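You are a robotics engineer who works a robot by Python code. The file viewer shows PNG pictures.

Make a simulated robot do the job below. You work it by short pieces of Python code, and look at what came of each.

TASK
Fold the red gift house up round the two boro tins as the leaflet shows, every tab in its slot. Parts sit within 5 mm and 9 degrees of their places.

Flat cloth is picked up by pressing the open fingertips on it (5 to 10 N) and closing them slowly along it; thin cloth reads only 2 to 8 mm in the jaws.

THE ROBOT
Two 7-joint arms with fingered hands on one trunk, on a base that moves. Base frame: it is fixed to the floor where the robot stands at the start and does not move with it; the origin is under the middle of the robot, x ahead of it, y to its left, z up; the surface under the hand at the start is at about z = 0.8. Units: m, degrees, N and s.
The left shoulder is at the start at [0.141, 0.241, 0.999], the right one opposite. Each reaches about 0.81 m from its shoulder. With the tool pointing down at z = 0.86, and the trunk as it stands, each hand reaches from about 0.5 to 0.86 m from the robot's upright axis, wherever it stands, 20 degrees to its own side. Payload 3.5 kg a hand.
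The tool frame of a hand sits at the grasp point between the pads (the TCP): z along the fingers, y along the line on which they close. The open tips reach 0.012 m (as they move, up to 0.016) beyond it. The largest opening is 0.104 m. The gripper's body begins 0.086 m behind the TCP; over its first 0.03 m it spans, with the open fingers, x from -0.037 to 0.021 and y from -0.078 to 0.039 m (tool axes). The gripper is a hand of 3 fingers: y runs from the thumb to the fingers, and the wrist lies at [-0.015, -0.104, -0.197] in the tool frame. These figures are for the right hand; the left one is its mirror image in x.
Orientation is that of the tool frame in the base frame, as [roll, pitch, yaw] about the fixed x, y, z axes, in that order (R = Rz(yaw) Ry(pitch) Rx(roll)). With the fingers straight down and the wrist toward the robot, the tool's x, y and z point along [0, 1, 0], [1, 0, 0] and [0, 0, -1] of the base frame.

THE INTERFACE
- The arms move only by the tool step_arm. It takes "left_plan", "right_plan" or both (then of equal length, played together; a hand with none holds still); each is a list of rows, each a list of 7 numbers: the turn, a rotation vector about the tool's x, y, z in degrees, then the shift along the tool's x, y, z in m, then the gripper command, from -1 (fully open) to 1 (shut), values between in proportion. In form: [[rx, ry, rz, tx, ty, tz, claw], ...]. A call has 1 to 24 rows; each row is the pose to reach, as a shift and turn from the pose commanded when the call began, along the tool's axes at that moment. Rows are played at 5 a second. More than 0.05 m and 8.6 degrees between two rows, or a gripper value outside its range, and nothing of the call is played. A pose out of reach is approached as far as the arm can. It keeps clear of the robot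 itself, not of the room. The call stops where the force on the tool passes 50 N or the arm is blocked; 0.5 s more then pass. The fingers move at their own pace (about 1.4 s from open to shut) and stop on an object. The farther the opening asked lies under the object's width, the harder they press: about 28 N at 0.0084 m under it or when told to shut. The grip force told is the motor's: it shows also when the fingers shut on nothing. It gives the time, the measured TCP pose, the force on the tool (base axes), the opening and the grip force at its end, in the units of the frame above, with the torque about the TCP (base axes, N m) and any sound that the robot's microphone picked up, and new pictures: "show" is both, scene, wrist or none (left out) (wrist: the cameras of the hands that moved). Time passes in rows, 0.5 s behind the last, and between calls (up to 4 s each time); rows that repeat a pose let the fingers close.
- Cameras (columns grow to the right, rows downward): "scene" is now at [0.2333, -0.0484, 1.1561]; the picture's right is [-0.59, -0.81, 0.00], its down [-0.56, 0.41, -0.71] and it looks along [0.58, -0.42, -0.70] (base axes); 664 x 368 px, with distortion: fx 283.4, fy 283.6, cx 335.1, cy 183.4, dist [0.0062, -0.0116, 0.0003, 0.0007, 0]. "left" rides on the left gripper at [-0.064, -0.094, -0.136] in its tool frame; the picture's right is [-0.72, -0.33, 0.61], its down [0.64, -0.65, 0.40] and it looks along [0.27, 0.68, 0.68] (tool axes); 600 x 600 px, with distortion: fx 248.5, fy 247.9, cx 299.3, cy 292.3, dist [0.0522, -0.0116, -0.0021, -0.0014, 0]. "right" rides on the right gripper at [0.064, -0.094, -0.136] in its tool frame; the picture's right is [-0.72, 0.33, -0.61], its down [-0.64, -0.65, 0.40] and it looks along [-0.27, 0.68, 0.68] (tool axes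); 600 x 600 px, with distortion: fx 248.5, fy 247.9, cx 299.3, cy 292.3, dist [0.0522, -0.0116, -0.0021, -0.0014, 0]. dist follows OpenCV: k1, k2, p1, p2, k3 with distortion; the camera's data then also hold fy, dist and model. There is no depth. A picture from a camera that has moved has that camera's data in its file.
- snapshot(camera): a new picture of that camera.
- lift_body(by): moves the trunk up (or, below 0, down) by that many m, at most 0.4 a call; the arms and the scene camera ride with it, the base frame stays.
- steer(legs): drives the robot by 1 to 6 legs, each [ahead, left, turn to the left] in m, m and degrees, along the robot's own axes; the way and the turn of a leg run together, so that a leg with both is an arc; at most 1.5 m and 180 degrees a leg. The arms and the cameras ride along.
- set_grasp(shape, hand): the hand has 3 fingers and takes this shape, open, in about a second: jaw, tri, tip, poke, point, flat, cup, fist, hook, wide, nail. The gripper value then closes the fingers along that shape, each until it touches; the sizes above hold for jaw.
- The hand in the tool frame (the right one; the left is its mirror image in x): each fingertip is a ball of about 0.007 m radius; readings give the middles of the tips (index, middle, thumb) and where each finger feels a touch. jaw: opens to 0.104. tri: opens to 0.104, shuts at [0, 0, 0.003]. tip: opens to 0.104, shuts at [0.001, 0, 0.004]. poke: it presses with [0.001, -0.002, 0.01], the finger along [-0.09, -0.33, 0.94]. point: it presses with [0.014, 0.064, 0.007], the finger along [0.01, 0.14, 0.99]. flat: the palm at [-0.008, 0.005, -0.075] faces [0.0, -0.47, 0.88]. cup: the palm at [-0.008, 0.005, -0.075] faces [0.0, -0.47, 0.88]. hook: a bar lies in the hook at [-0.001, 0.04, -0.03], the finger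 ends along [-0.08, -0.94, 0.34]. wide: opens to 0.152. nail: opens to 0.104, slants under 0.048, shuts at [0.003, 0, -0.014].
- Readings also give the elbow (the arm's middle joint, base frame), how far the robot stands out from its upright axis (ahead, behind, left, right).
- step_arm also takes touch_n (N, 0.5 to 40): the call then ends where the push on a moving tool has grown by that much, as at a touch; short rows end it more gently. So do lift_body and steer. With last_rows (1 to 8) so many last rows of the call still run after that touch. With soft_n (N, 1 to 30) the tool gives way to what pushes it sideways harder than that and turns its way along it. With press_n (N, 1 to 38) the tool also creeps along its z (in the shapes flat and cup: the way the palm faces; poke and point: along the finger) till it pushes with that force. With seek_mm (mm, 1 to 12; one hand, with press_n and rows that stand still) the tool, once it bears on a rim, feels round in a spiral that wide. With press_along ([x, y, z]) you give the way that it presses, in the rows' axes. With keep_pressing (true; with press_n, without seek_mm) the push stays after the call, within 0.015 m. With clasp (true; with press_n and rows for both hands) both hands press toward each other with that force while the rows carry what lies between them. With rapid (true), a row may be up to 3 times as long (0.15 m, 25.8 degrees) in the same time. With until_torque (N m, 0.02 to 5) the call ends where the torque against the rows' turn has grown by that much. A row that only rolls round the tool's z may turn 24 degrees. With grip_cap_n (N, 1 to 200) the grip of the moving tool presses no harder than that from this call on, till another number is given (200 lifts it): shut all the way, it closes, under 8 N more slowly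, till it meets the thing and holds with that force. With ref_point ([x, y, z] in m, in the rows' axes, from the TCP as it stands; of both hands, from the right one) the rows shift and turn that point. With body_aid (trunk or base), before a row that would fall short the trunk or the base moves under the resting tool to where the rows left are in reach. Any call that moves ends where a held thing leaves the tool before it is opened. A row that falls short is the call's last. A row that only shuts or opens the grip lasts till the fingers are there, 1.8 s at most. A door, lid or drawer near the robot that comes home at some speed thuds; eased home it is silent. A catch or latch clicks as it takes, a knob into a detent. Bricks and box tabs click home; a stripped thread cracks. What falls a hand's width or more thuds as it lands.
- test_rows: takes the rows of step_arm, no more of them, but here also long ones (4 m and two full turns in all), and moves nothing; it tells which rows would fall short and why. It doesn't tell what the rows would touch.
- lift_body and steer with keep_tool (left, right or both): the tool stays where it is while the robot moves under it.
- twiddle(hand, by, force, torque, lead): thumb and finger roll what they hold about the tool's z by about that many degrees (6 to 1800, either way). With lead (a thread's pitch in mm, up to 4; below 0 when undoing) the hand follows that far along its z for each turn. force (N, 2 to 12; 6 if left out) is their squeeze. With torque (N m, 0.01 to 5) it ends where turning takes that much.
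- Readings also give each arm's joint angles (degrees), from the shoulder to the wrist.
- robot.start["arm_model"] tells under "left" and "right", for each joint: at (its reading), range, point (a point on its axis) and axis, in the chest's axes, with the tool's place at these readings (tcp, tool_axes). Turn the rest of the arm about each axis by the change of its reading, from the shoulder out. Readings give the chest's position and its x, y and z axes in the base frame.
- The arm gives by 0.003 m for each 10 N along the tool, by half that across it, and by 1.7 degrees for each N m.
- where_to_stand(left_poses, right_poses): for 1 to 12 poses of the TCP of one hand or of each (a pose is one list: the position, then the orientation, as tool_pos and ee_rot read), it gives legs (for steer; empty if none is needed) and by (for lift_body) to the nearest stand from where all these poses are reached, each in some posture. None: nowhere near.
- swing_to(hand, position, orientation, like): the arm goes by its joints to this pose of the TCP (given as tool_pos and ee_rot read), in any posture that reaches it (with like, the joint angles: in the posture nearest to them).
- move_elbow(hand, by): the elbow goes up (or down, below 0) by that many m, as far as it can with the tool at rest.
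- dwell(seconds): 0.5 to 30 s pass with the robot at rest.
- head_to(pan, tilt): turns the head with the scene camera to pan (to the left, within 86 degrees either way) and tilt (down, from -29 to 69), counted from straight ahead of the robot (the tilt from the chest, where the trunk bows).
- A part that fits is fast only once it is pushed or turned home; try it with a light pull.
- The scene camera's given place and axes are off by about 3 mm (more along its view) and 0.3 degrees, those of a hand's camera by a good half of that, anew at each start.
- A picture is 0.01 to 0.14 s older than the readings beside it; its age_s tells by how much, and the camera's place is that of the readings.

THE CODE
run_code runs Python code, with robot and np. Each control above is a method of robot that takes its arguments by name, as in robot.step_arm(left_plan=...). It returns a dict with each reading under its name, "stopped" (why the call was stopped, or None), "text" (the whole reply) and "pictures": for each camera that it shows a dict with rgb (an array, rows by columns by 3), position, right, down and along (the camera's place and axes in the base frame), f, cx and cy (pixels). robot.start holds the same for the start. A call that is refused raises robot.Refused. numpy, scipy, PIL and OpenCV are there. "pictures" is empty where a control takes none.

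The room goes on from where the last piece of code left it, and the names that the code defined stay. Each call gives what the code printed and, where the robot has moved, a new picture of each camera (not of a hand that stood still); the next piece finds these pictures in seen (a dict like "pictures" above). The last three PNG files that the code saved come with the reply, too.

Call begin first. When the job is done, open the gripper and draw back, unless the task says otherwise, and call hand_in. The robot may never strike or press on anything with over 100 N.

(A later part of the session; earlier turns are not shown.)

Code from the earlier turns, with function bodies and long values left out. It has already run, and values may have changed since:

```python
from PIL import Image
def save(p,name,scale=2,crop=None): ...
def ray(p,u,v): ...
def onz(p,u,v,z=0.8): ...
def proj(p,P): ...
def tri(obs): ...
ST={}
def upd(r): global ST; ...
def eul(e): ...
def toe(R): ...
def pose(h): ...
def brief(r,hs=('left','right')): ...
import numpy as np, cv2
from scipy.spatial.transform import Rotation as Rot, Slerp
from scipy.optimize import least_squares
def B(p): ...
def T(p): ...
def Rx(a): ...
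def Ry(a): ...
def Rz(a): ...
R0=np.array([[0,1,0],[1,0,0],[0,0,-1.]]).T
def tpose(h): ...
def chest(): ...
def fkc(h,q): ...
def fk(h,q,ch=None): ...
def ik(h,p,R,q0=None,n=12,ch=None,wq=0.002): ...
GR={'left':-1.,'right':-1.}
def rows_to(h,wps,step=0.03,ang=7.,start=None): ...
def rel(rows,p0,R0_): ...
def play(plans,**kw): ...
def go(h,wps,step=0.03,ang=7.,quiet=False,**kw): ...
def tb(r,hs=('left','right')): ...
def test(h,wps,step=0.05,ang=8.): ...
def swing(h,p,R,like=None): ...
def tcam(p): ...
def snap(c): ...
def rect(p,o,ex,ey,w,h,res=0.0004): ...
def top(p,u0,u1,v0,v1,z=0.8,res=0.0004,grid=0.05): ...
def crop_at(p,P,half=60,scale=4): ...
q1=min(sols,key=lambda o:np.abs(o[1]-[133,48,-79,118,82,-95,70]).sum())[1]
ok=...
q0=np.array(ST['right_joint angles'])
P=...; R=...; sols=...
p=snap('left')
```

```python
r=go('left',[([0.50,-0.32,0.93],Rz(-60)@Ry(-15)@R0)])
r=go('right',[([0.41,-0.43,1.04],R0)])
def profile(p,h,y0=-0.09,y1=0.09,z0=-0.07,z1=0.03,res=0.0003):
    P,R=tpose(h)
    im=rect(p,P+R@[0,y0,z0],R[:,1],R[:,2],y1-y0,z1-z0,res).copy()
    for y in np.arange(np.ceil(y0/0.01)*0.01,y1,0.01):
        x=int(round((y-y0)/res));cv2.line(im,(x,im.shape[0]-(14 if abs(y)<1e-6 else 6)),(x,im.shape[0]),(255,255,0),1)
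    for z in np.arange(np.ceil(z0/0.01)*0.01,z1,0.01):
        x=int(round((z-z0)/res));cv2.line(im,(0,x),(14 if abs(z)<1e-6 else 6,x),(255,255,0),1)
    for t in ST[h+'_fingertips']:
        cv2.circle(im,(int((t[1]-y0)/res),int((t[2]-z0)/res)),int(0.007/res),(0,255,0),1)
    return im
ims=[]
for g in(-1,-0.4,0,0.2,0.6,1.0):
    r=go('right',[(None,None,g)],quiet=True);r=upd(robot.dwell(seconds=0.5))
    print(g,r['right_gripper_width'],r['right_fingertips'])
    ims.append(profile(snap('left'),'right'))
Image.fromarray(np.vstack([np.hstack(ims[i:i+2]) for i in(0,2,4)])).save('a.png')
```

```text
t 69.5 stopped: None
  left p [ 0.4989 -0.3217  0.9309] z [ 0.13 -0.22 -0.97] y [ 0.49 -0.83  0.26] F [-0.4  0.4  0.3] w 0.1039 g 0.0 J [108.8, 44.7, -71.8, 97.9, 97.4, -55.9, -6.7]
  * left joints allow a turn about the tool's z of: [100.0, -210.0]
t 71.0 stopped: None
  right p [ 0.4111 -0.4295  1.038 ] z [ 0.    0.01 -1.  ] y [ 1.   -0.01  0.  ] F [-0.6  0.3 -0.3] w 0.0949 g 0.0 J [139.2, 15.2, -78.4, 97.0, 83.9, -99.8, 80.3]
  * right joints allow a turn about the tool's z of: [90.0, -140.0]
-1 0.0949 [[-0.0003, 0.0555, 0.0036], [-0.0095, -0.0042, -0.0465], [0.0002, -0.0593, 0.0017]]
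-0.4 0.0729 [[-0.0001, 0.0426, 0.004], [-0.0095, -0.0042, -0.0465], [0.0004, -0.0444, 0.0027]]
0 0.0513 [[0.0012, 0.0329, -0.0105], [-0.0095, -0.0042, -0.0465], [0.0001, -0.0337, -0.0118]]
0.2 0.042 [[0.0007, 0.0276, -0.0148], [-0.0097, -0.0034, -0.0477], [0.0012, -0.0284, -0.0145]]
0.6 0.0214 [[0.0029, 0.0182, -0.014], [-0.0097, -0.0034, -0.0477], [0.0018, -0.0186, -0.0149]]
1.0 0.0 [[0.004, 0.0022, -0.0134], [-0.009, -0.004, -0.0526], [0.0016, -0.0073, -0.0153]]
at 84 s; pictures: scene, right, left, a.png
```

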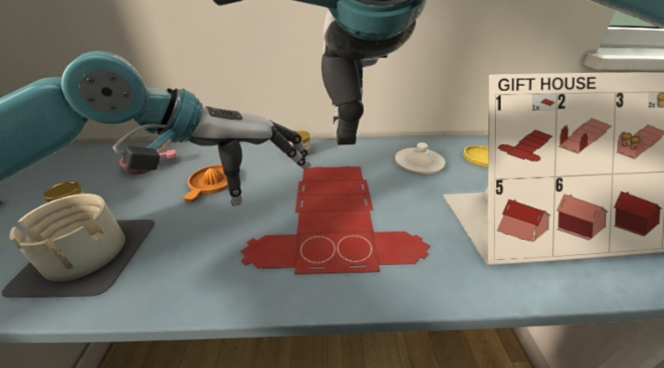

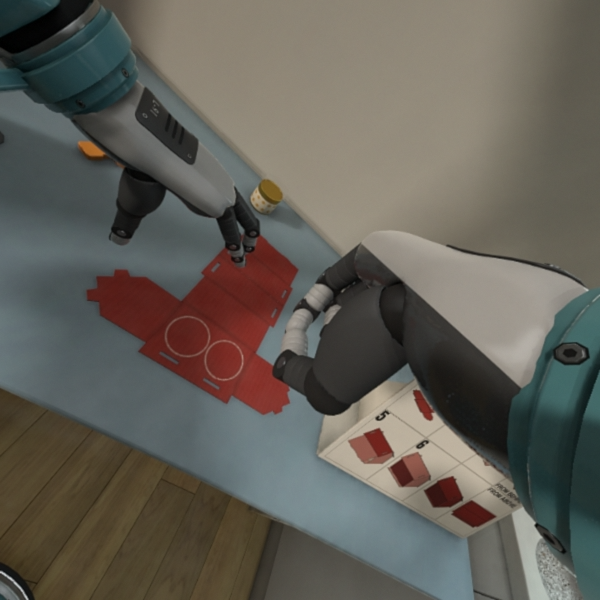

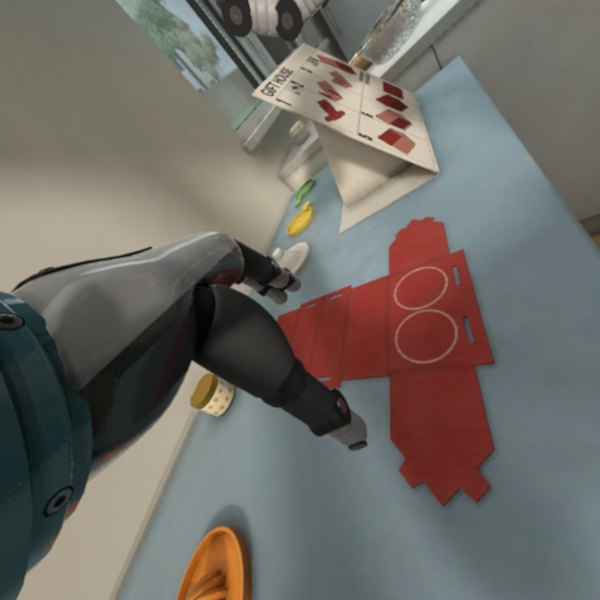

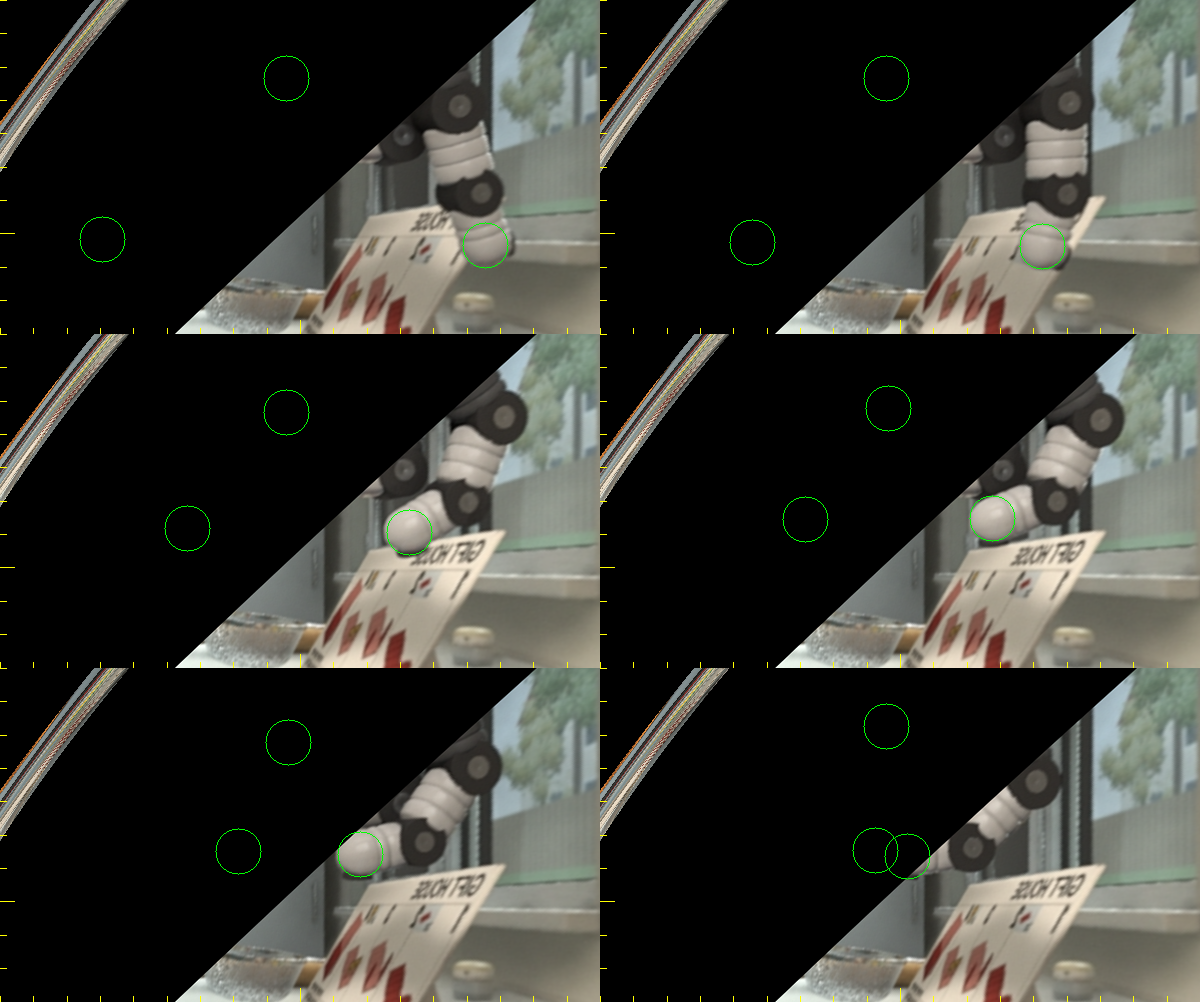

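```python
r=go('right',[([0.43,-0.47,0.97],R0,-1)])
ims=[]
for g in(-1,-0.4,0,0.2,0.6,0.9):
    r=go('right',[(None,None,g)],quiet=True);r=upd(robot.dwell(seconds=0.5))
    print(g,r['right_gripper_width'],r['right_fingertips'])
    ims.append(profile(snap('left'),'right'))
Image.fromarray(np.vstack([np.hstack(ims[i:i+2]) for i in(0,2,4)])).save('a.png')
```

```text
t 86.6 stopped: None
  right p [ 0.4311 -0.4723  0.9731] z [ 0. -0. -1.] y [1.   0.01 0.  ] F [-0.3  0.2  0.4] w 0.0939 g 0.1 J [131.4, 24.2, -82.0, 107.1, 77.1, -95.1, 80.4]
  * right joints allow a turn about the tool's z of: [110.0, -150.0]
-1 0.0951 [[0.0008, 0.0565, 0.0031], [-0.0088, -0.0035, -0.0474], [0.0004, -0.0596, 0.0014]]
-0.4 0.0716 [[-0.0004, 0.0431, 0.0038], [-0.0088, -0.0035, -0.0474], [-0.0001, -0.0442, 0.0026]]
0 0.0521 [[-0.0004, 0.033, -0.01], [-0.0092, -0.0037, -0.0464], [0.0009, -0.0327, -0.0116]]
0.2 0.0421 [[0.0012, 0.0281, -0.0137], [-0.0092, -0.0037, -0.0464], [0.0009, -0.029, -0.0153]]
0.6 0.0209 [[0.0025, 0.0172, -0.0135], [-0.0087, -0.0038, -0.047], [0.0021, -0.0178, -0.0148]]
0.9 0.0056 [[0.0042, 0.0098, -0.0137], [-0.0085, -0.0038, -0.047], [0.003, -0.0101, -0.015]]
at 98 s; pictures: scene, right, a.png
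```

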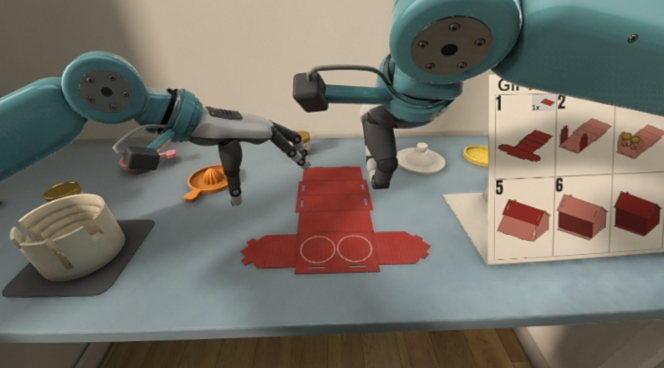

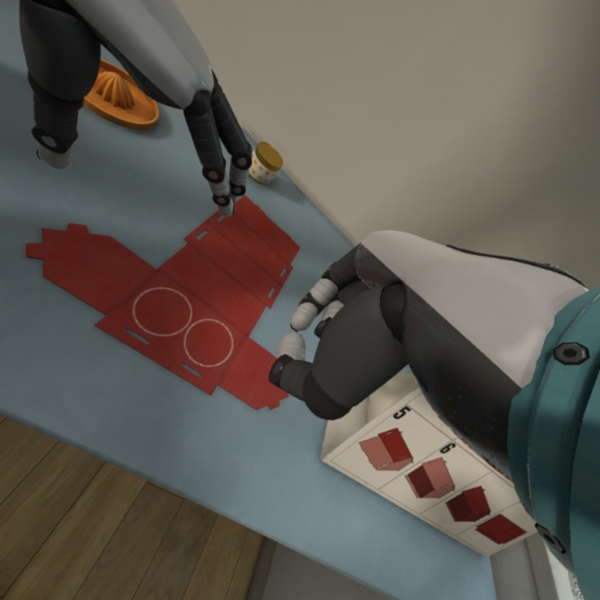

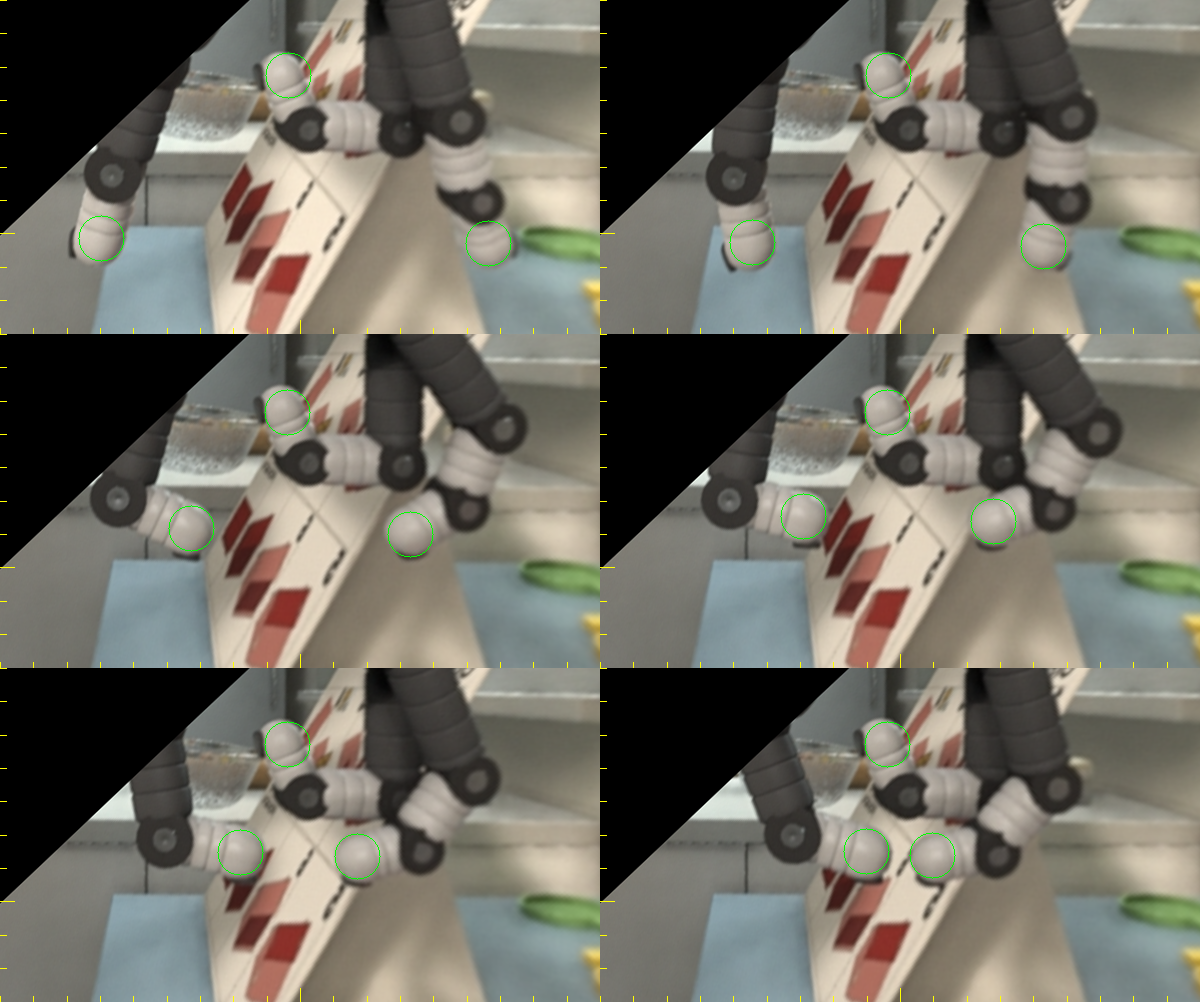

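```python
r=go('left',[([0.46,-0.26,0.95],Rz(-30)@R0)])
r=go('right',[([0.40,-0.52,0.90],R0,0.6),([0.385,-0.52,0.825],R0,0.6)])
r=go('right',[([0.385,-0.52,0.825],R0,0.6)])
def probe(h,d,dist,f=2.0,step=0.002,**kw):
    P,R=tpose(h);d=np.array(d,float);d/=np.linalg.norm(d)
    return go(h,[(P+d*dist,R)],step=max(step,dist/24+1e-6),touch_n=f,**kw)
r=probe('right',[0,0,-1],0.04,2.5)
print(r['text'])
```

```text
t 99.6 stopped: None
  left p [ 0.4596 -0.2595  0.9473] z [ 0. -0. -1.] y [ 0.87 -0.5   0.  ] F [ 0.8 -0.2  1.2] w 0.1039 g 0.0 J [122.0, 48.8, -77.6, 109.2, 84.8, -76.2, 33.6]
  * left joints allow a turn about the tool's z of: [110.0, -160.0]
t 101.8 stopped: None
  right p [ 0.3852 -0.5186  0.8234] z [ 0.  0. -1.] y [ 1.   -0.01  0.  ] F [-0.7  0.4 -0.3] w 0.0211 g 0.1 J [117.6, 36.1, -94.2, 131.5, 58.2, -89.5, 96.1]
  * right joints allow a turn about the tool's z of: [90.0, -240.0]
t 102.4 stopped: None
  right p [ 0.3842 -0.5203  0.8252] z [ 0.   -0.01 -1.  ] y [1.   0.01 0.  ] F [0.  0.7 0.3] w 0.0211 g 0.0 J [117.9, 36.2, -94.0, 131.7, 58.7, -89.7, 95.4]
  * right joints allow a turn about the tool's z of: [90.0, -240.0]
t 106.5 stopped: stopped in row 18 (right hand): the force on the tool changed by as much as was asked; the commanded pose now lies on the row's line, as far along as the tool got
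  right p [ 0.3847 -0.519   0.7931] z [ 0.   -0.01 -1.  ] y [1. 0. 0.] F [ 0.5 -0.6  0.4] w 0.0212 g 0.0 J [113.6, 35.8, -96.9, 131.6, 52.5, -88.6, 97.0]
  * right_touch: [[0.0056, 0.0127, -0.0076], -, -]
  * right joints allow a turn about the tool's z of: [120.0, -250.0]
  * stopped in row 18 (right hand): the force on the tool changed by as much as was asked; the commanded pose now lies on the row's line, as far along as the tool got
time: 106.5
left_tool_pos: [0.3773, -0.3689, 0.9475]
left_ee_rot: [179.7, 0.0, 44.9]
left_contact_force: [-0.7, 0.2, 0.2]
left_wrist_torque: [0.01, -0.02, 0.03]
left_gripper_width: 0.1039
left_grip_force: 0.1
left_shape: jaw
left_fingertips: [[-0.0068, 0.057, 0.0029], [0.011, 0.0586, 0.004], [0.0001, -0.0588, 0.0014]]
left_joint angles: [123.7, 49.0, -80.0, 109.2, 85.7, -74.8, 33.6]
left_elbow: [0.2333, -0.0284, 1.0612]
right_tool_pos: [0.2383, -0.6005, 0.7931]
right_ee_rot: [180.0, 0.3, 75.3]
right_contact_force: [0.3, -0.7, 0.4]
right_wrist_torque: [-0.02, 0.01, 0.03]
right_gripper_width: 0.0212
right_grip_force: 0.0
right_shape: nail
right_fingertips: [[0.0027, 0.0179, -0.0137], [-0.0086, -0.004, -0.0488], [0.0029, -0.0192, -0.0142]]
right_touch: [[0.0056, 0.0127, -0.0076], -, -]
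right_joint angles: [113.6, 35.8, -96.9, 131.6, 52.5, -88.6, 97.0]
right_elbow: [0.0549, -0.8564, 1.0146]
right joints allow a turn about the tool's z of: [120.0, -250.0]
trunk travel left (down, up): [-0.103, 0.651]
robot x, y, heading: [-0.2248, -0.3664, -15.4]
stands out: [0.655, 0.24, 0.517, 0.456]
chest position: [-0.1071, -0.4027, 1.0088]
chest axes: [[0.9074, -0.2528, -0.3356], [0.2684, 0.9633, 0.0], [0.3233, -0.0901, 0.942]]
head pan, tilt: [-0.1, 35.0]
stopped in row 18 (right hand): the force on the tool changed by as much as was asked; the commanded pose now lies on the row's line, as far along as the tool got
at 107 s; pictures: scene, right, left
```

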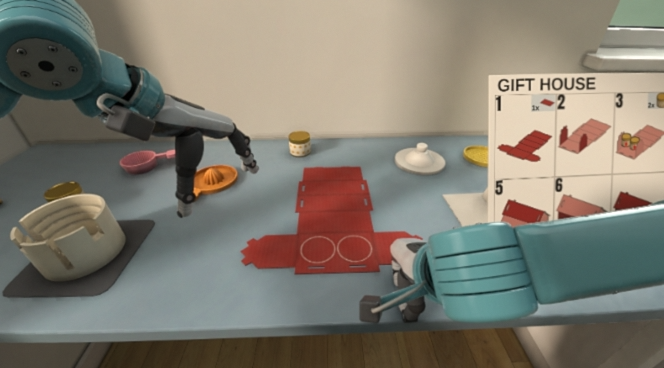

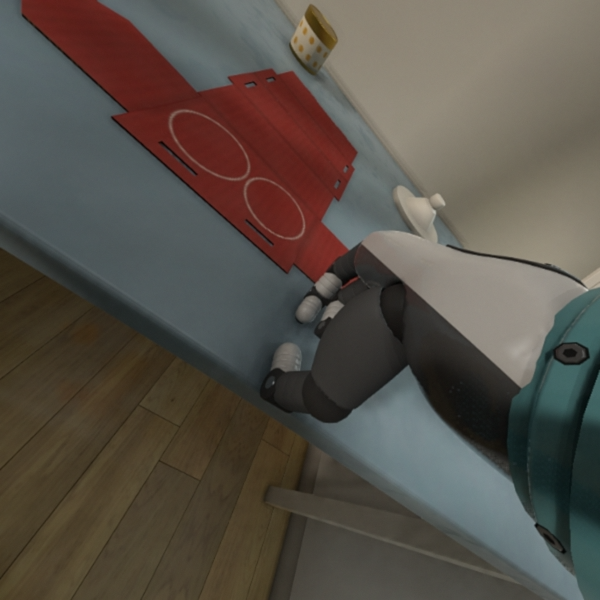

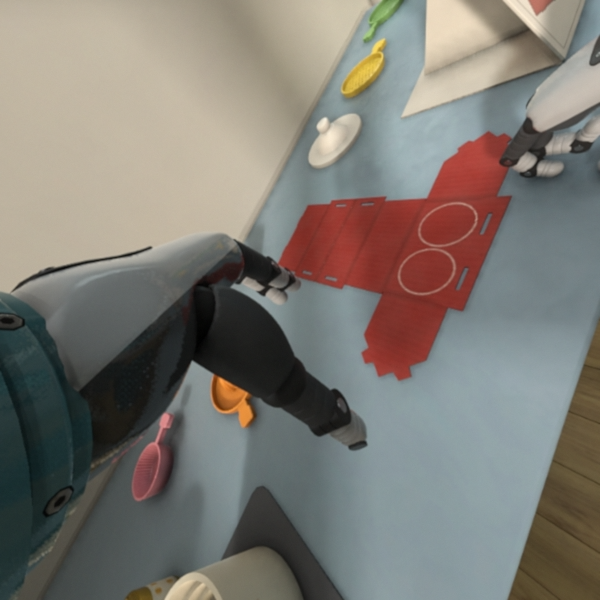

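```python
def snapx(c):
    r=robot.snapshot(camera=c);p=tcam(r['pictures'][c]);p['cam']=c;return p
CV=[snapx('right'),snapx('left'),snapx('scene')]
r=go('right',[([0.39,-0.52,0.88],R0,0.6)],quiet=True)
for P,R in [([0.47,-0.55,0.87],R0),([0.56,-0.54,0.87],R0),([0.52,-0.52,0.93],Rz(25)@R0),([0.45,-0.56,0.88],Rz(45)@R0),([0.44,-0.58,0.95],R0)]:
    r=go('right',[(P,R)]);upd(robot.dwell(seconds=0.6));CV.append(snapx('right'))
for P,R in [([0.47,-0.29,0.87],R0),([0.56,-0.30,0.87],R0),([0.52,-0.32,0.93],Rz(-25)@R0),([0.45,-0.29,0.88],Rz(-45)@R0),([0.44,-0.26,0.95],R0)]:
    r=go('left',[(P,R)]);upd(robot.dwell(seconds=0.6));CV.append(snapx('left'))
CV.append(snapx('scene'))
ims=[cv2.resize(top(p,0.40,0.78,-0.61,-0.23,z=0.802),None,fx=0.4,fy=0.4,interpolation=cv2.INTER_AREA) for p in CV]
ims+= [ims[0]*0]*(16-len(ims))
Image.fromarray(np.vstack([np.hstack(ims[i:i+4]) for i in(0,4,8,12)])).save('a.png')
```

```text
t 108.8 stopped: None
  right p [ 0.4702 -0.5497  0.8713] z [ 0. -0. -1.] y [ 1.   -0.01  0.  ] F [-0.4  0.2 -0.6] w 0.0212 g 0.1 J [120.4, 38.4, -89.8, 113.3, 64.6, -83.5, 75.8]
  * right joints allow a turn about the tool's z of: [140.0, -160.0]
t 110.7 stopped: None
  right p [ 0.563  -0.5407  0.87  ] z [-0.    0.01 -1.  ] y [ 1.  0. -0.] F [-0.7  0.2  0.4] w 0.0212 g 0.0 J [118.0, 28.6, -90.1, 87.6, 65.6, -75.1, 61.4]
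  * right joints allow a turn about the tool's z of: [90.0, -90.0]
t 112.6 stopped: None
  right p [ 0.5193 -0.5181  0.9297] z [ 0.   -0.01 -1.  ] y [ 0.9   0.43 -0.  ] F [-0.1  0.3  0.4] w 0.0212 g 0.0 J [121.1, 33.0, -82.6, 93.4, 78.6, -73.0, 37.2]
  * right joints allow a turn about the tool's z of: [120.0, -90.0]
t 114.4 stopped: None
  right p [ 0.4482 -0.5606  0.8802] z [ 0.  0. -1.] y [0.7  0.71 0.  ] F [ 0.3  0.4 -0.2] w 0.0212 g 0.0 J [114.3, 49.8, -81.2, 110.9, 86.6, -64.9, 17.7]
  * right joints allow a turn about the tool's z of: [180.0, -160.0]
t 116.9 stopped: None
  right p [ 0.4401 -0.5802  0.9506] z [-0.  0. -1.] y [ 1. -0. -0.] F [ 0.1  0.4 -0.2] w 0.0212 g 0.1 J [129.6, 44.0, -83.2, 116.0, 76.7, -90.3, 70.6]
  * right joints allow a turn about the tool's z of: [140.0, -160.0]
t 118.9 stopped: None
  left p [ 0.4709 -0.2885  0.8728] z [ 0.    0.01 -1.  ] y [ 1. -0.  0.] F [-0.5  0.9 -0.4] w 0.1039 g 0.1 J [121.6, 39.0, -89.2, 114.4, 65.4, -85.0, 76.8]
  * left joints allow a turn about the tool's z of: [160.0, -140.0]
t 120.9 stopped: None
  left p [ 0.5593 -0.3008  0.8709] z [-0. -0. -1.] y [ 1.    0.01 -0.  ] F [0.5 0.  0.4] w 0.1039 g 0.1 J [118.5, 29.5, -89.3, 90.2, 64.7, -77.6, 64.3]
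  * left joints allow a turn about the tool's z of: [100.0, -90.0]
t 122.8 stopped: None
  left p [ 0.5193 -0.3185  0.9301] z [-0. -0. -1.] y [ 0.91 -0.42 -0.  ] F [ 0.7 -0.5  0. ] w 0.1039 g 0.1 J [121.3, 34.1, -81.6, 94.7, 78.2, -74.4, 38.8]
  * left joints allow a turn about the tool's z of: [90.0, -120.0]
t 124.7 stopped: None
  left p [ 0.4514 -0.29    0.8778] z [ 0.  0. -1.] y [ 0.71 -0.71  0.  ] F [ 0.1  0.  -0.4] w 0.1039 g 0.1 J [115.2, 48.7, -81.0, 111.9, 84.9, -65.7, 21.4]
  * left joints allow a turn about the tool's z of: [160.0, -180.0]
t 127.2 stopped: None
  left p [ 0.4386 -0.2596  0.9488] z [ 0.   -0.01 -1.  ] y [ 1. -0.  0.] F [-0.1 -0.5 -0.1] w 0.1039 g 0.1 J [127.2, 44.6, -81.0, 117.6, 75.3, -92.1, 72.3]
  * left joints allow a turn about the tool's z of: [170.0, -140.0]
at 128 s; pictures: scene, right, left, a.png
```

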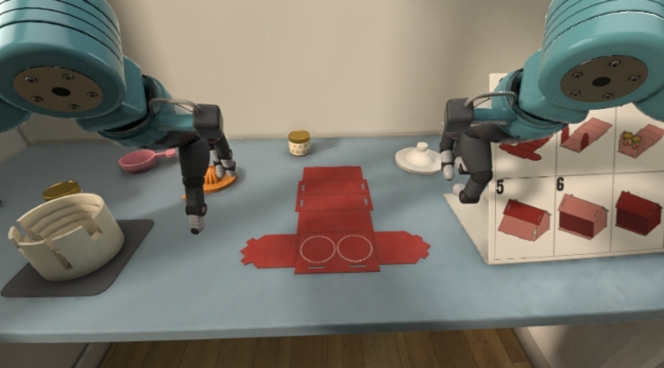

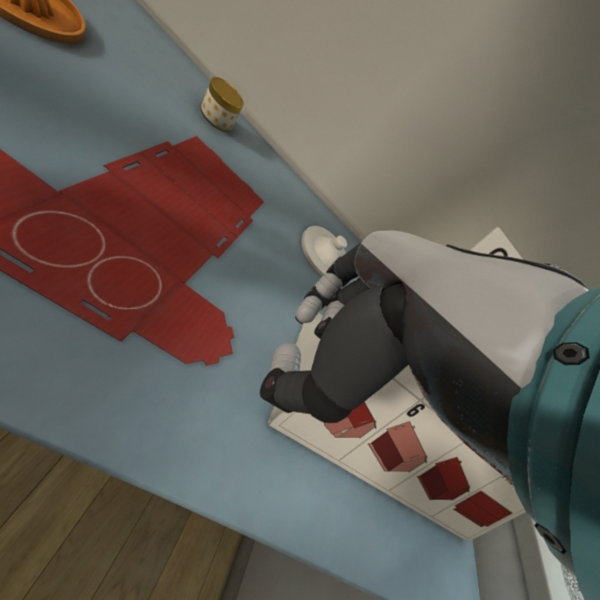

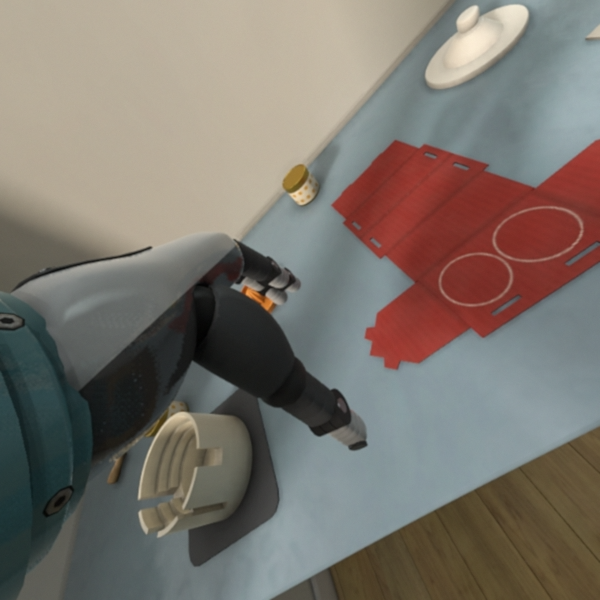

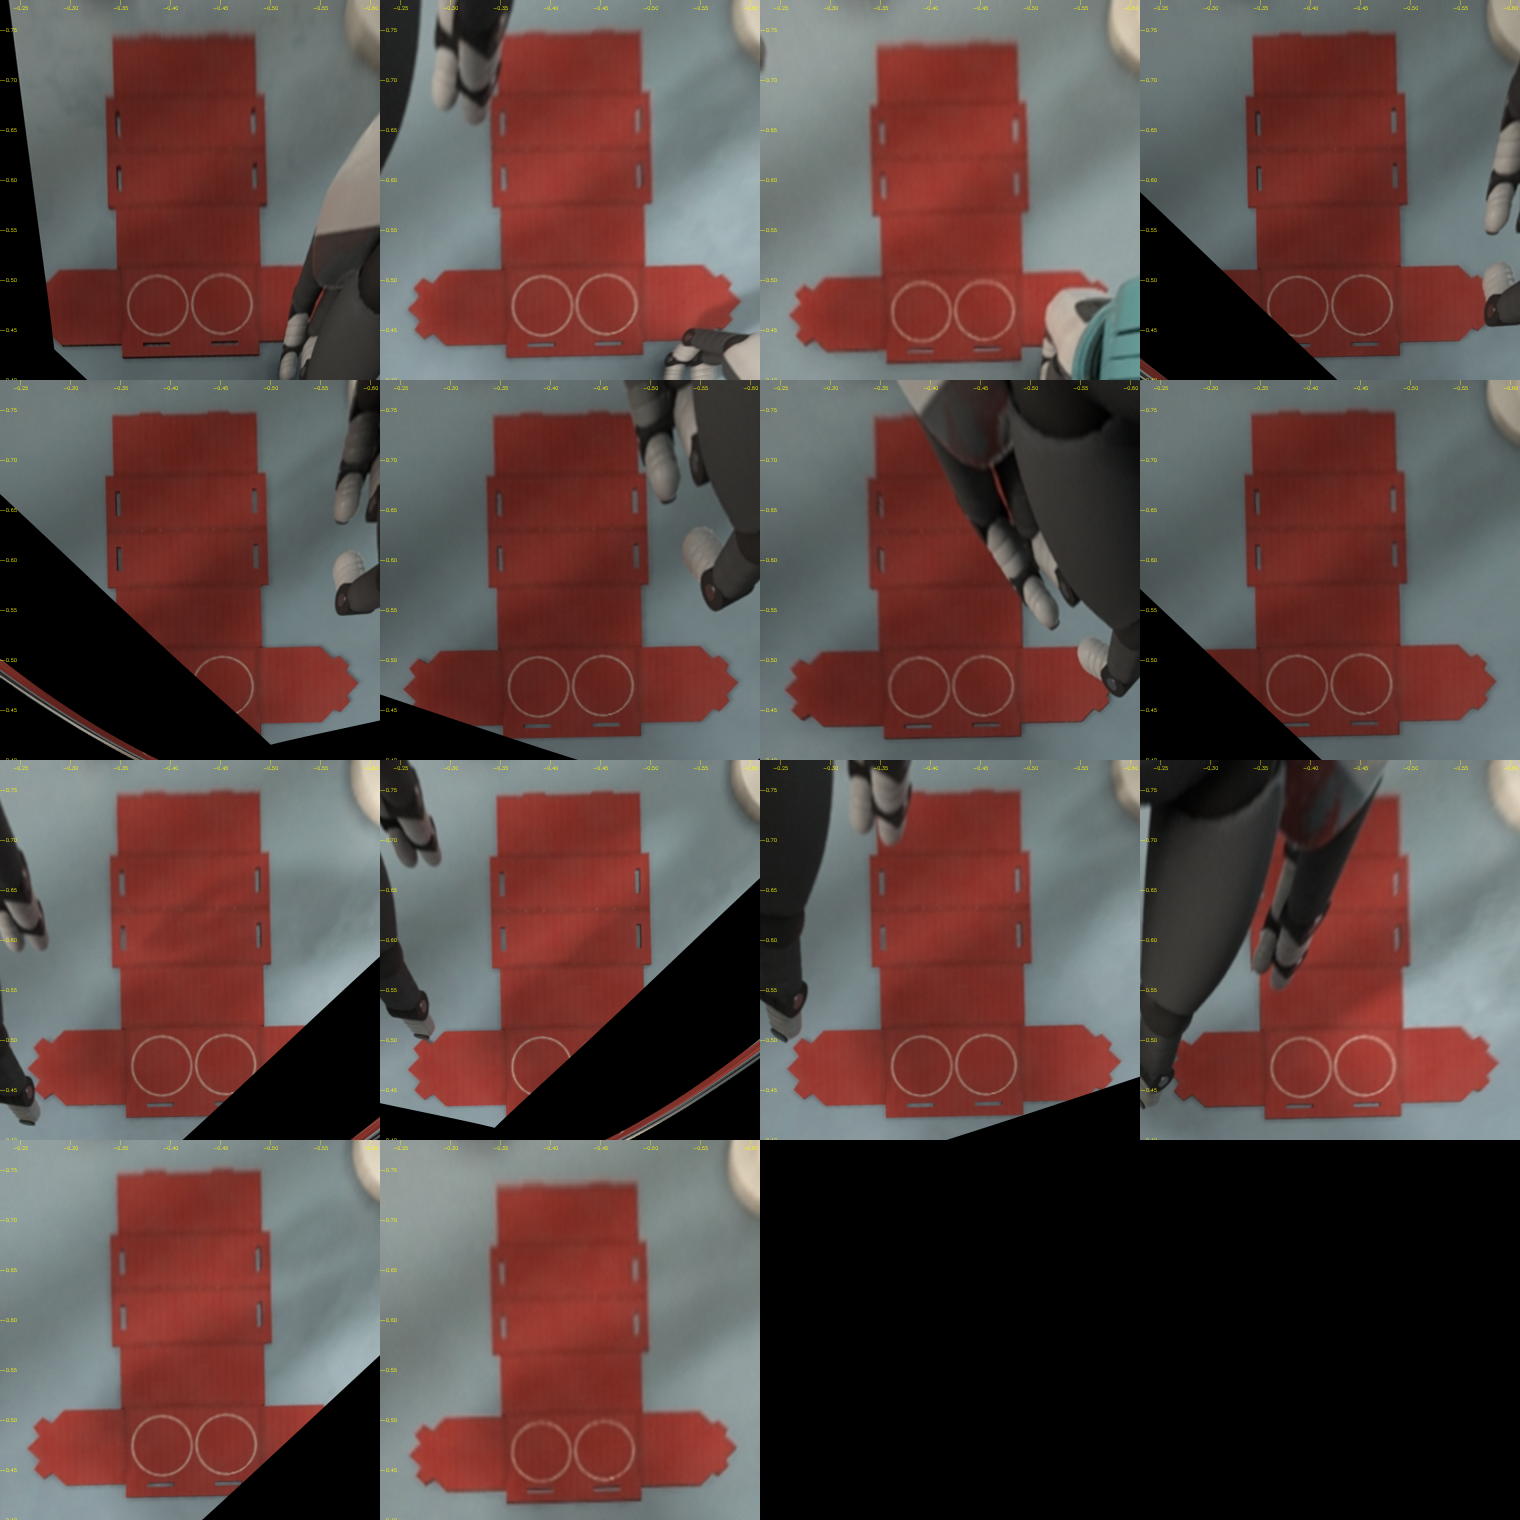

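```python
from scipy.ndimage import map_coordinates
D0=dict(lip=-0.051,gb=0.038,by=0.067,gs=0.128,ga=0.166,t1=0.012,t2=0.027,th=0.008,wy=0.072,x1=0.101,x2=0.212,ry=0.080,x3=0.272,ft=0.003,f1=0.023,f2=0.046,sy=0.069,sw=0.0025,sa=0.116,sb=0.142,sc=0.171,sd=0.197,bx=-0.040,bw=0.002,b1=0.021,b2=0.048,t=0.002)
def outline(D):
    d=type('o',(),D);segs=[]
    sh=np.array([-d.gb,d.gs]);ap=np.array([0,d.ga]);e=(ap-sh)/np.linalg.norm(ap-sh);n=np.array([-e[1],e[0]]);L=np.linalg.norm(ap-sh)
    half=[sh,ap-e*(d.t2+0.008),ap-e*(d.t2+0.008)+n*d.th,ap-e*(d.t1+0.004)+n*d.th,ap-e*(d.t1+0.004)]
    pts=[(d.lip,0),(d.lip,d.by),(-d.gb,d.by)]+[tuple(x) for x in half]+[tuple(ap)]+[(-x[0],x[1]) for x in half[::-1]]+[(d.gb,d.wy),(d.x1,d.wy),(d.x1,d.ry),(d.x2,d.ry),(d.x2,d.wy),(d.x3,d.wy),(d.x3,d.f2),(d.x3+d.ft,d.f2),(d.x3+d.ft,d.f1),(d.x3,d.f1),(d.x3,0)]
    loops=[pts]
    for a,b in((d.sa,d.sb),(d.sc,d.sd)): loops.append([(a,d.sy-d.sw),(b,d.sy-d.sw),(b,d.sy+d.sw),(a,d.sy+d.sw),(a,d.sy-d.sw)])
    loops.append([(d.bx-d.bw,d.b1),(d.bx+d.bw,d.b1),(d.bx+d.bw,d.b2),(d.bx-d.bw,d.b2),(d.bx-d.bw,d.b1)])
    for l in loops:
        for a,b in zip(l[:-1],l[1:]):
            segs.append((a,b));segs.append(((b[0],-b[1]),(a[0],-a[1])))
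    return np.array(segs,float)
S0=outline(D0);IDX=[]
for i,(a,b) in enumerate(S0):
    L=np.linalg.norm(b-a)
    if L<0.0035: continue
    n=max(1,int(L/0.006))
    for k in range(n): IDX.append((i,(k+1)/(n+1)))
II=np.array([i for i,_ in IDX]);FF=np.array([f for _,f in IDX])[:,None]
def samples(D,po):
    S=outline(D);a=S[II,0];b=S[II,1];P=a+(b-a)*FF;e=(b-a)/np.linalg.norm(b-a,axis=1)[:,None];N=np.c_[-e[:,1],e[:,0]]
    c,s_=np.cos(po[2]),np.sin(po[2]);M=np.array([[c,-s_],[s_,c]])
    return P@M.T+po[:2],N@M.T
def corr(p,c):
    q=dict(p);M=np.array([p['right'],p['down'],p['along']]).T
    q['position']=p['position']+M@c[:3];M2=M@Rot.from_rotvec(c[3:]).as_matrix()
    q['right'],q['down'],q['along']=M2.T;return q
def edgeobs(p,P,N,t,rng):
    face=((p['position'][:2]-P)*N).sum(1)>0
    z=np.where(face,0.8,0.8+t);ds=np.linspace(-rng,rng,41)
    X=np.concatenate([P[:,None,:]+N[:,None,:]*ds[None,:,None],np.repeat(z[:,None,None],41,1)],2)
    uv=proj(p,X.reshape(-1,3)).reshape(-1,41,2);H,W=p['rgb'].shape[:2]
    c=((X.reshape(-1,3)-p['position'])@p['along']).reshape(-1,41);dd=np.linalg.norm(X-p['position'],axis=2)
    im=p['rgb'].astype(float);G=map_coordinates(im[...,1],[uv[...,1],uv[...,0]],order=1);Rr=map_coordinates(im[...,0],[uv[...,1],uv[...,0]],order=1)
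    out=[]
    for i in range(len(P)):
        if (c[i]/dd[i]).min()<0.5 or uv[i].min()<3 or uv[i,:,0].max()>W-4 or uv[i,:,1].max()>H-4: continue
        g=G[i];k=np.argmax(np.gradient(g)[3:-3])+3
        if Rr[i,0]<1.7*g[0] or (g[k:].max()-g[:k].min())<35: continue
        j=k+np.argmax(g[k:])
        if Rr[i,j]>1.15*g[j]: continue
        lo=g[:k].min();th=(lo+g[j])/2
        while k>0 and g[k]>th:k-=1
        while k<39 and g[k+1]<th:k+=1
        f=(th-g[k])/(g[k+1]-g[k]+1e-9);out.append((i,*(uv[i,k]+f*(uv[i,k+1]-uv[i,k])),face[i]))
    return np.array(out)
def backp(p,uv,z):
    K=np.array([[p['f'],0,p['cx']],[0,p['fy'],p['cy']],[0,0,1.]])
    x=cv2.undistortPoints(uv[:,None,:].astype(float),K,np.array(p['dist'],float))[:,0]
    d=x[:,:1]*p['right']+x[:,1:]*p['down']+p['along'];return p['position']+d*((z-p['position'][2])/d[:,2])[:,None]
keys=list(D0);cams=['left','right','scene']
x=np.r_[0.474,-0.422,np.radians(1.2),[D0[k] for k in keys],np.zeros(18),np.zeros(6*len(CV))]
nk=len(keys);x0=x.copy()
def unpack(x):
    return x[:3],dict(zip(keys,x[3:3+nk])),{c:x[3+nk+6*i:9+nk+6*i] for i,c in enumerate(cams)},x[21+nk:].reshape(-1,6)
for it,rng in enumerate([0.009,0.005,0.004,0.0035]):
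    po,D,CC,PV=unpack(x);P,N=samples(D,po)
    OB=[edgeobs(corr(p,CC[p['cam']]+PV[i]),P,N,D['t'],rng*(1.5 if p['cam']=='scene' else 1)) for i,p in enumerate(CV)]
    def f(x):
        po,D,CC,PV=unpack(x);P,N=samples(D,po);res=[]
        for i,(p,o) in enumerate(zip(CV,OB)):
            if len(o)==0: continue
            q=corr(p,CC[p['cam']]+PV[i]);j=o[:,0].astype(int)
            X=backp(q,o[:,1:3],np.where(o[:,3]>0,0.8,0.8+D['t']))
            res.append(((X[:,:2]-P[j])*N[j]).sum(1)/(0.002*np.linalg.norm(X-q['position'],axis=1)/0.25))
        res.append((x[3:3+nk]-x0[3:3+nk])/0.004)
        for c in cams: res.append(CC[c]/np.array([.002]*3+[.0035]*3)/(1.7 if c=='scene' else 1))
        res.append((PV/np.array([.0004]*3+[.0015]*3)).ravel())
        return np.concatenate(res)
    so=least_squares(f,x,loss='soft_l1',f_scale=0.7,x_scale=0.001,max_nfev=12);x=so.x
    print(it,[len(o) for o in OB],np.median(np.abs(so.fun)))
po,D,CC,PV=unpack(x);print(po[:2],np.degrees(po[2]));print({k:round(v*1000,1) for k,v in D.items()})
for c in cams:print(c,CC[c]*1000)
print((PV*1000).round(1))
```

```text
0 [164, 182, 155, 165, 136, 184, 158, 173, 173, 146, 176, 154, 181, 174] 0.06005547568472158
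1 [182, 211, 182, 197, 154, 218, 159, 208, 198, 167, 211, 175, 213, 204] 0.05059196561129359
2 [183, 210, 181, 200, 152, 216, 158, 210, 200, 169, 214, 171, 217, 204] 0.04723337895736325
3 [177, 206, 182, 200, 152, 215, 157, 208, 200, 168, 214, 167, 215, 203] 0.04468317905739676
[ 0.4751 -0.4223] 1.1777879264679656
{'lip': np.float64(-50.9), 'gb': np.float64(37.6), 'by': np.float64(68.5), 'gs': np.float64(128.8), 'ga': np.float64(166.4), 't1': np.float64(14.2), 't2': np.float64(26.3), 'th': np.float64(8.9), 'wy': np.float64(71.7), 'x1': np.float64(100.2), 'x2': np.float64(211.1), 'ry': np.float64(79.6), 'x3': np.float64(271.3), 'ft': np.float64(2.3), 'f1': np.float64(23.0), 'f2': np.float64(46.0), 'sy': np.float64(67.6), 'sw': np.float64(2.4), 'sa': np.float64(116.3), 'sb': np.float64(139.9), 'sc': np.float64(171.3), 'sd': np.float64(195.0), 'bx': np.float64(-38.8), 'bw': np.float64(1.9), 'b1': np.float64(20.6), 'b2': np.float64(47.2), 't': np.float64(1.6)}
left [-0.4617  0.4723  1.2507 -1.0374 -0.0252  0.6992]
right [-0.2905  1.147   1.8776  0.0475  4.4725 -0.1578]
scene [-0.2603 -3.367  -1.1032  2.6861  0.2479  2.076 ]
[[ 0.2  0.1 -0.1 -0.1  1.3  0.9]
 [ 0.1  0.2 -0.1 -0.9  0.4  0.3]
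 [-0.  -0.   0.   0.  -0.   0. ]
 [ 0.2 -0.  -0.   0.2  0.7  0.1]
 [-0.2 -0.3  0.6  0.4  0.1  0.4]
 [-0.2  0.   0.  -0.1 -1.1 -0.6]
 [ 0.  -0.1 -0.   0.5 -0.1 -0.2]
 [-0.1  0.3 -0.1 -1.4 -0.3 -0.6]
 [ 0.  -0.  -0.1  0.3  0.1 -0.3]
 [-0.1 -0.2  0.1  0.7 -0.5 -0.1]
 [ 0.2  0.1  0.1 -0.5  0.7  0.2]
 [-0.4 -0.1 -0.1  0.8 -1.1 -0. ]
 [ 0.1  0.   0.1 -0.6  0.1  0.1]
 [ 0.  -0.  -0.   0.1  0.   0.1]]
at 128 s; pictures: none, as the robot has not moved
```

```python
BPO=po.copy();DD=dict(D);CCAL=dict(CC)
def snap(c):
    p=snapx(c);return corr(p,CCAL[c])
r=go('left',[([0.50,-0.30,0.95],Rz(-60)@Ry(-30)@R0)])
r=go('right',[([0.44,-0.49,0.93],R0,-1)])
ims=[]
for sh,g in(('poke',None),('point',None),('tip',1),('jaw',1),('hook',None),('jaw',0)):
    r=upd(robot.set_grasp(shape=sh,hand='right'));GR['right']=-1
    if g is not None: r=go('right',[(None,None,g)],quiet=True,grip_cap_n=8)
    r=upd(robot.dwell(seconds=0.5))
    print(sh,r['right_gripper_width'],r['right_fingertips'])
    ims.append(profile(snap('left'),'right',y0=-0.14,y1=0.10,z0=-0.17,z1=0.03,res=0.0005))
Image.fromarray(np.vstack([np.hstack(ims[i:i+3]) for i in(0,3)])).save('a.png')
```

```text
t 130.2 stopped: None
  left p [ 0.5024 -0.3007  0.9513] z [ 0.25 -0.43 -0.87] y [ 0.43 -0.75  0.5 ] F [ 0.9 -0.7  0.1] w 0.1039 g 0.1 J [105.7, 54.8, -70.7, 103.2, 107.0, -40.5, -16.7]
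  * left joints allow a turn about the tool's z of: [150.0, -180.0]
t 131.7 stopped: None
  right p [ 0.44   -0.489   0.9292] z [-0.    0.01 -1.  ] y [ 1.  0. -0.] F [-0.4 -0.5 -0.1] w 0.0984 g 0.1 J [127.2, 28.1, -85.2, 111.3, 72.5, -91.3, 81.7]
  * right joints allow a turn about the tool's z of: [120.0, -160.0]
poke 0.0 [[0.0021, 0.0009, 0.0035], [-0.0091, -0.0042, -0.0467], [0.0062, -0.0032, -0.041]]
point 0.0 [[0.0137, 0.0594, 0.0031], [-0.0098, -0.0066, -0.0567], [0.0181, 0.0316, -0.0278]]
tip 0.0 [[0.0022, 0.0028, 0.0037], [-0.0094, -0.0039, -0.0532], [-0.0008, -0.0066, 0.0042]]
jaw 0.0 [[0.0058, 0.0042, 0.0043], [-0.011, 0.0003, 0.003], [-0.0001, -0.0052, 0.002]]
hook 0.04 [[0.0083, 0.0325, -0.016], [-0.0107, 0.0371, -0.0092], [0.0493, 0.0473, -0.0397]]
jaw 0.0512 [[0.0054, 0.0327, 0.0041], [-0.0107, 0.0331, 0.0041], [-0.0006, -0.0332, 0.0035]]
at 153 s; pictures: scene, right, left, a.png
```

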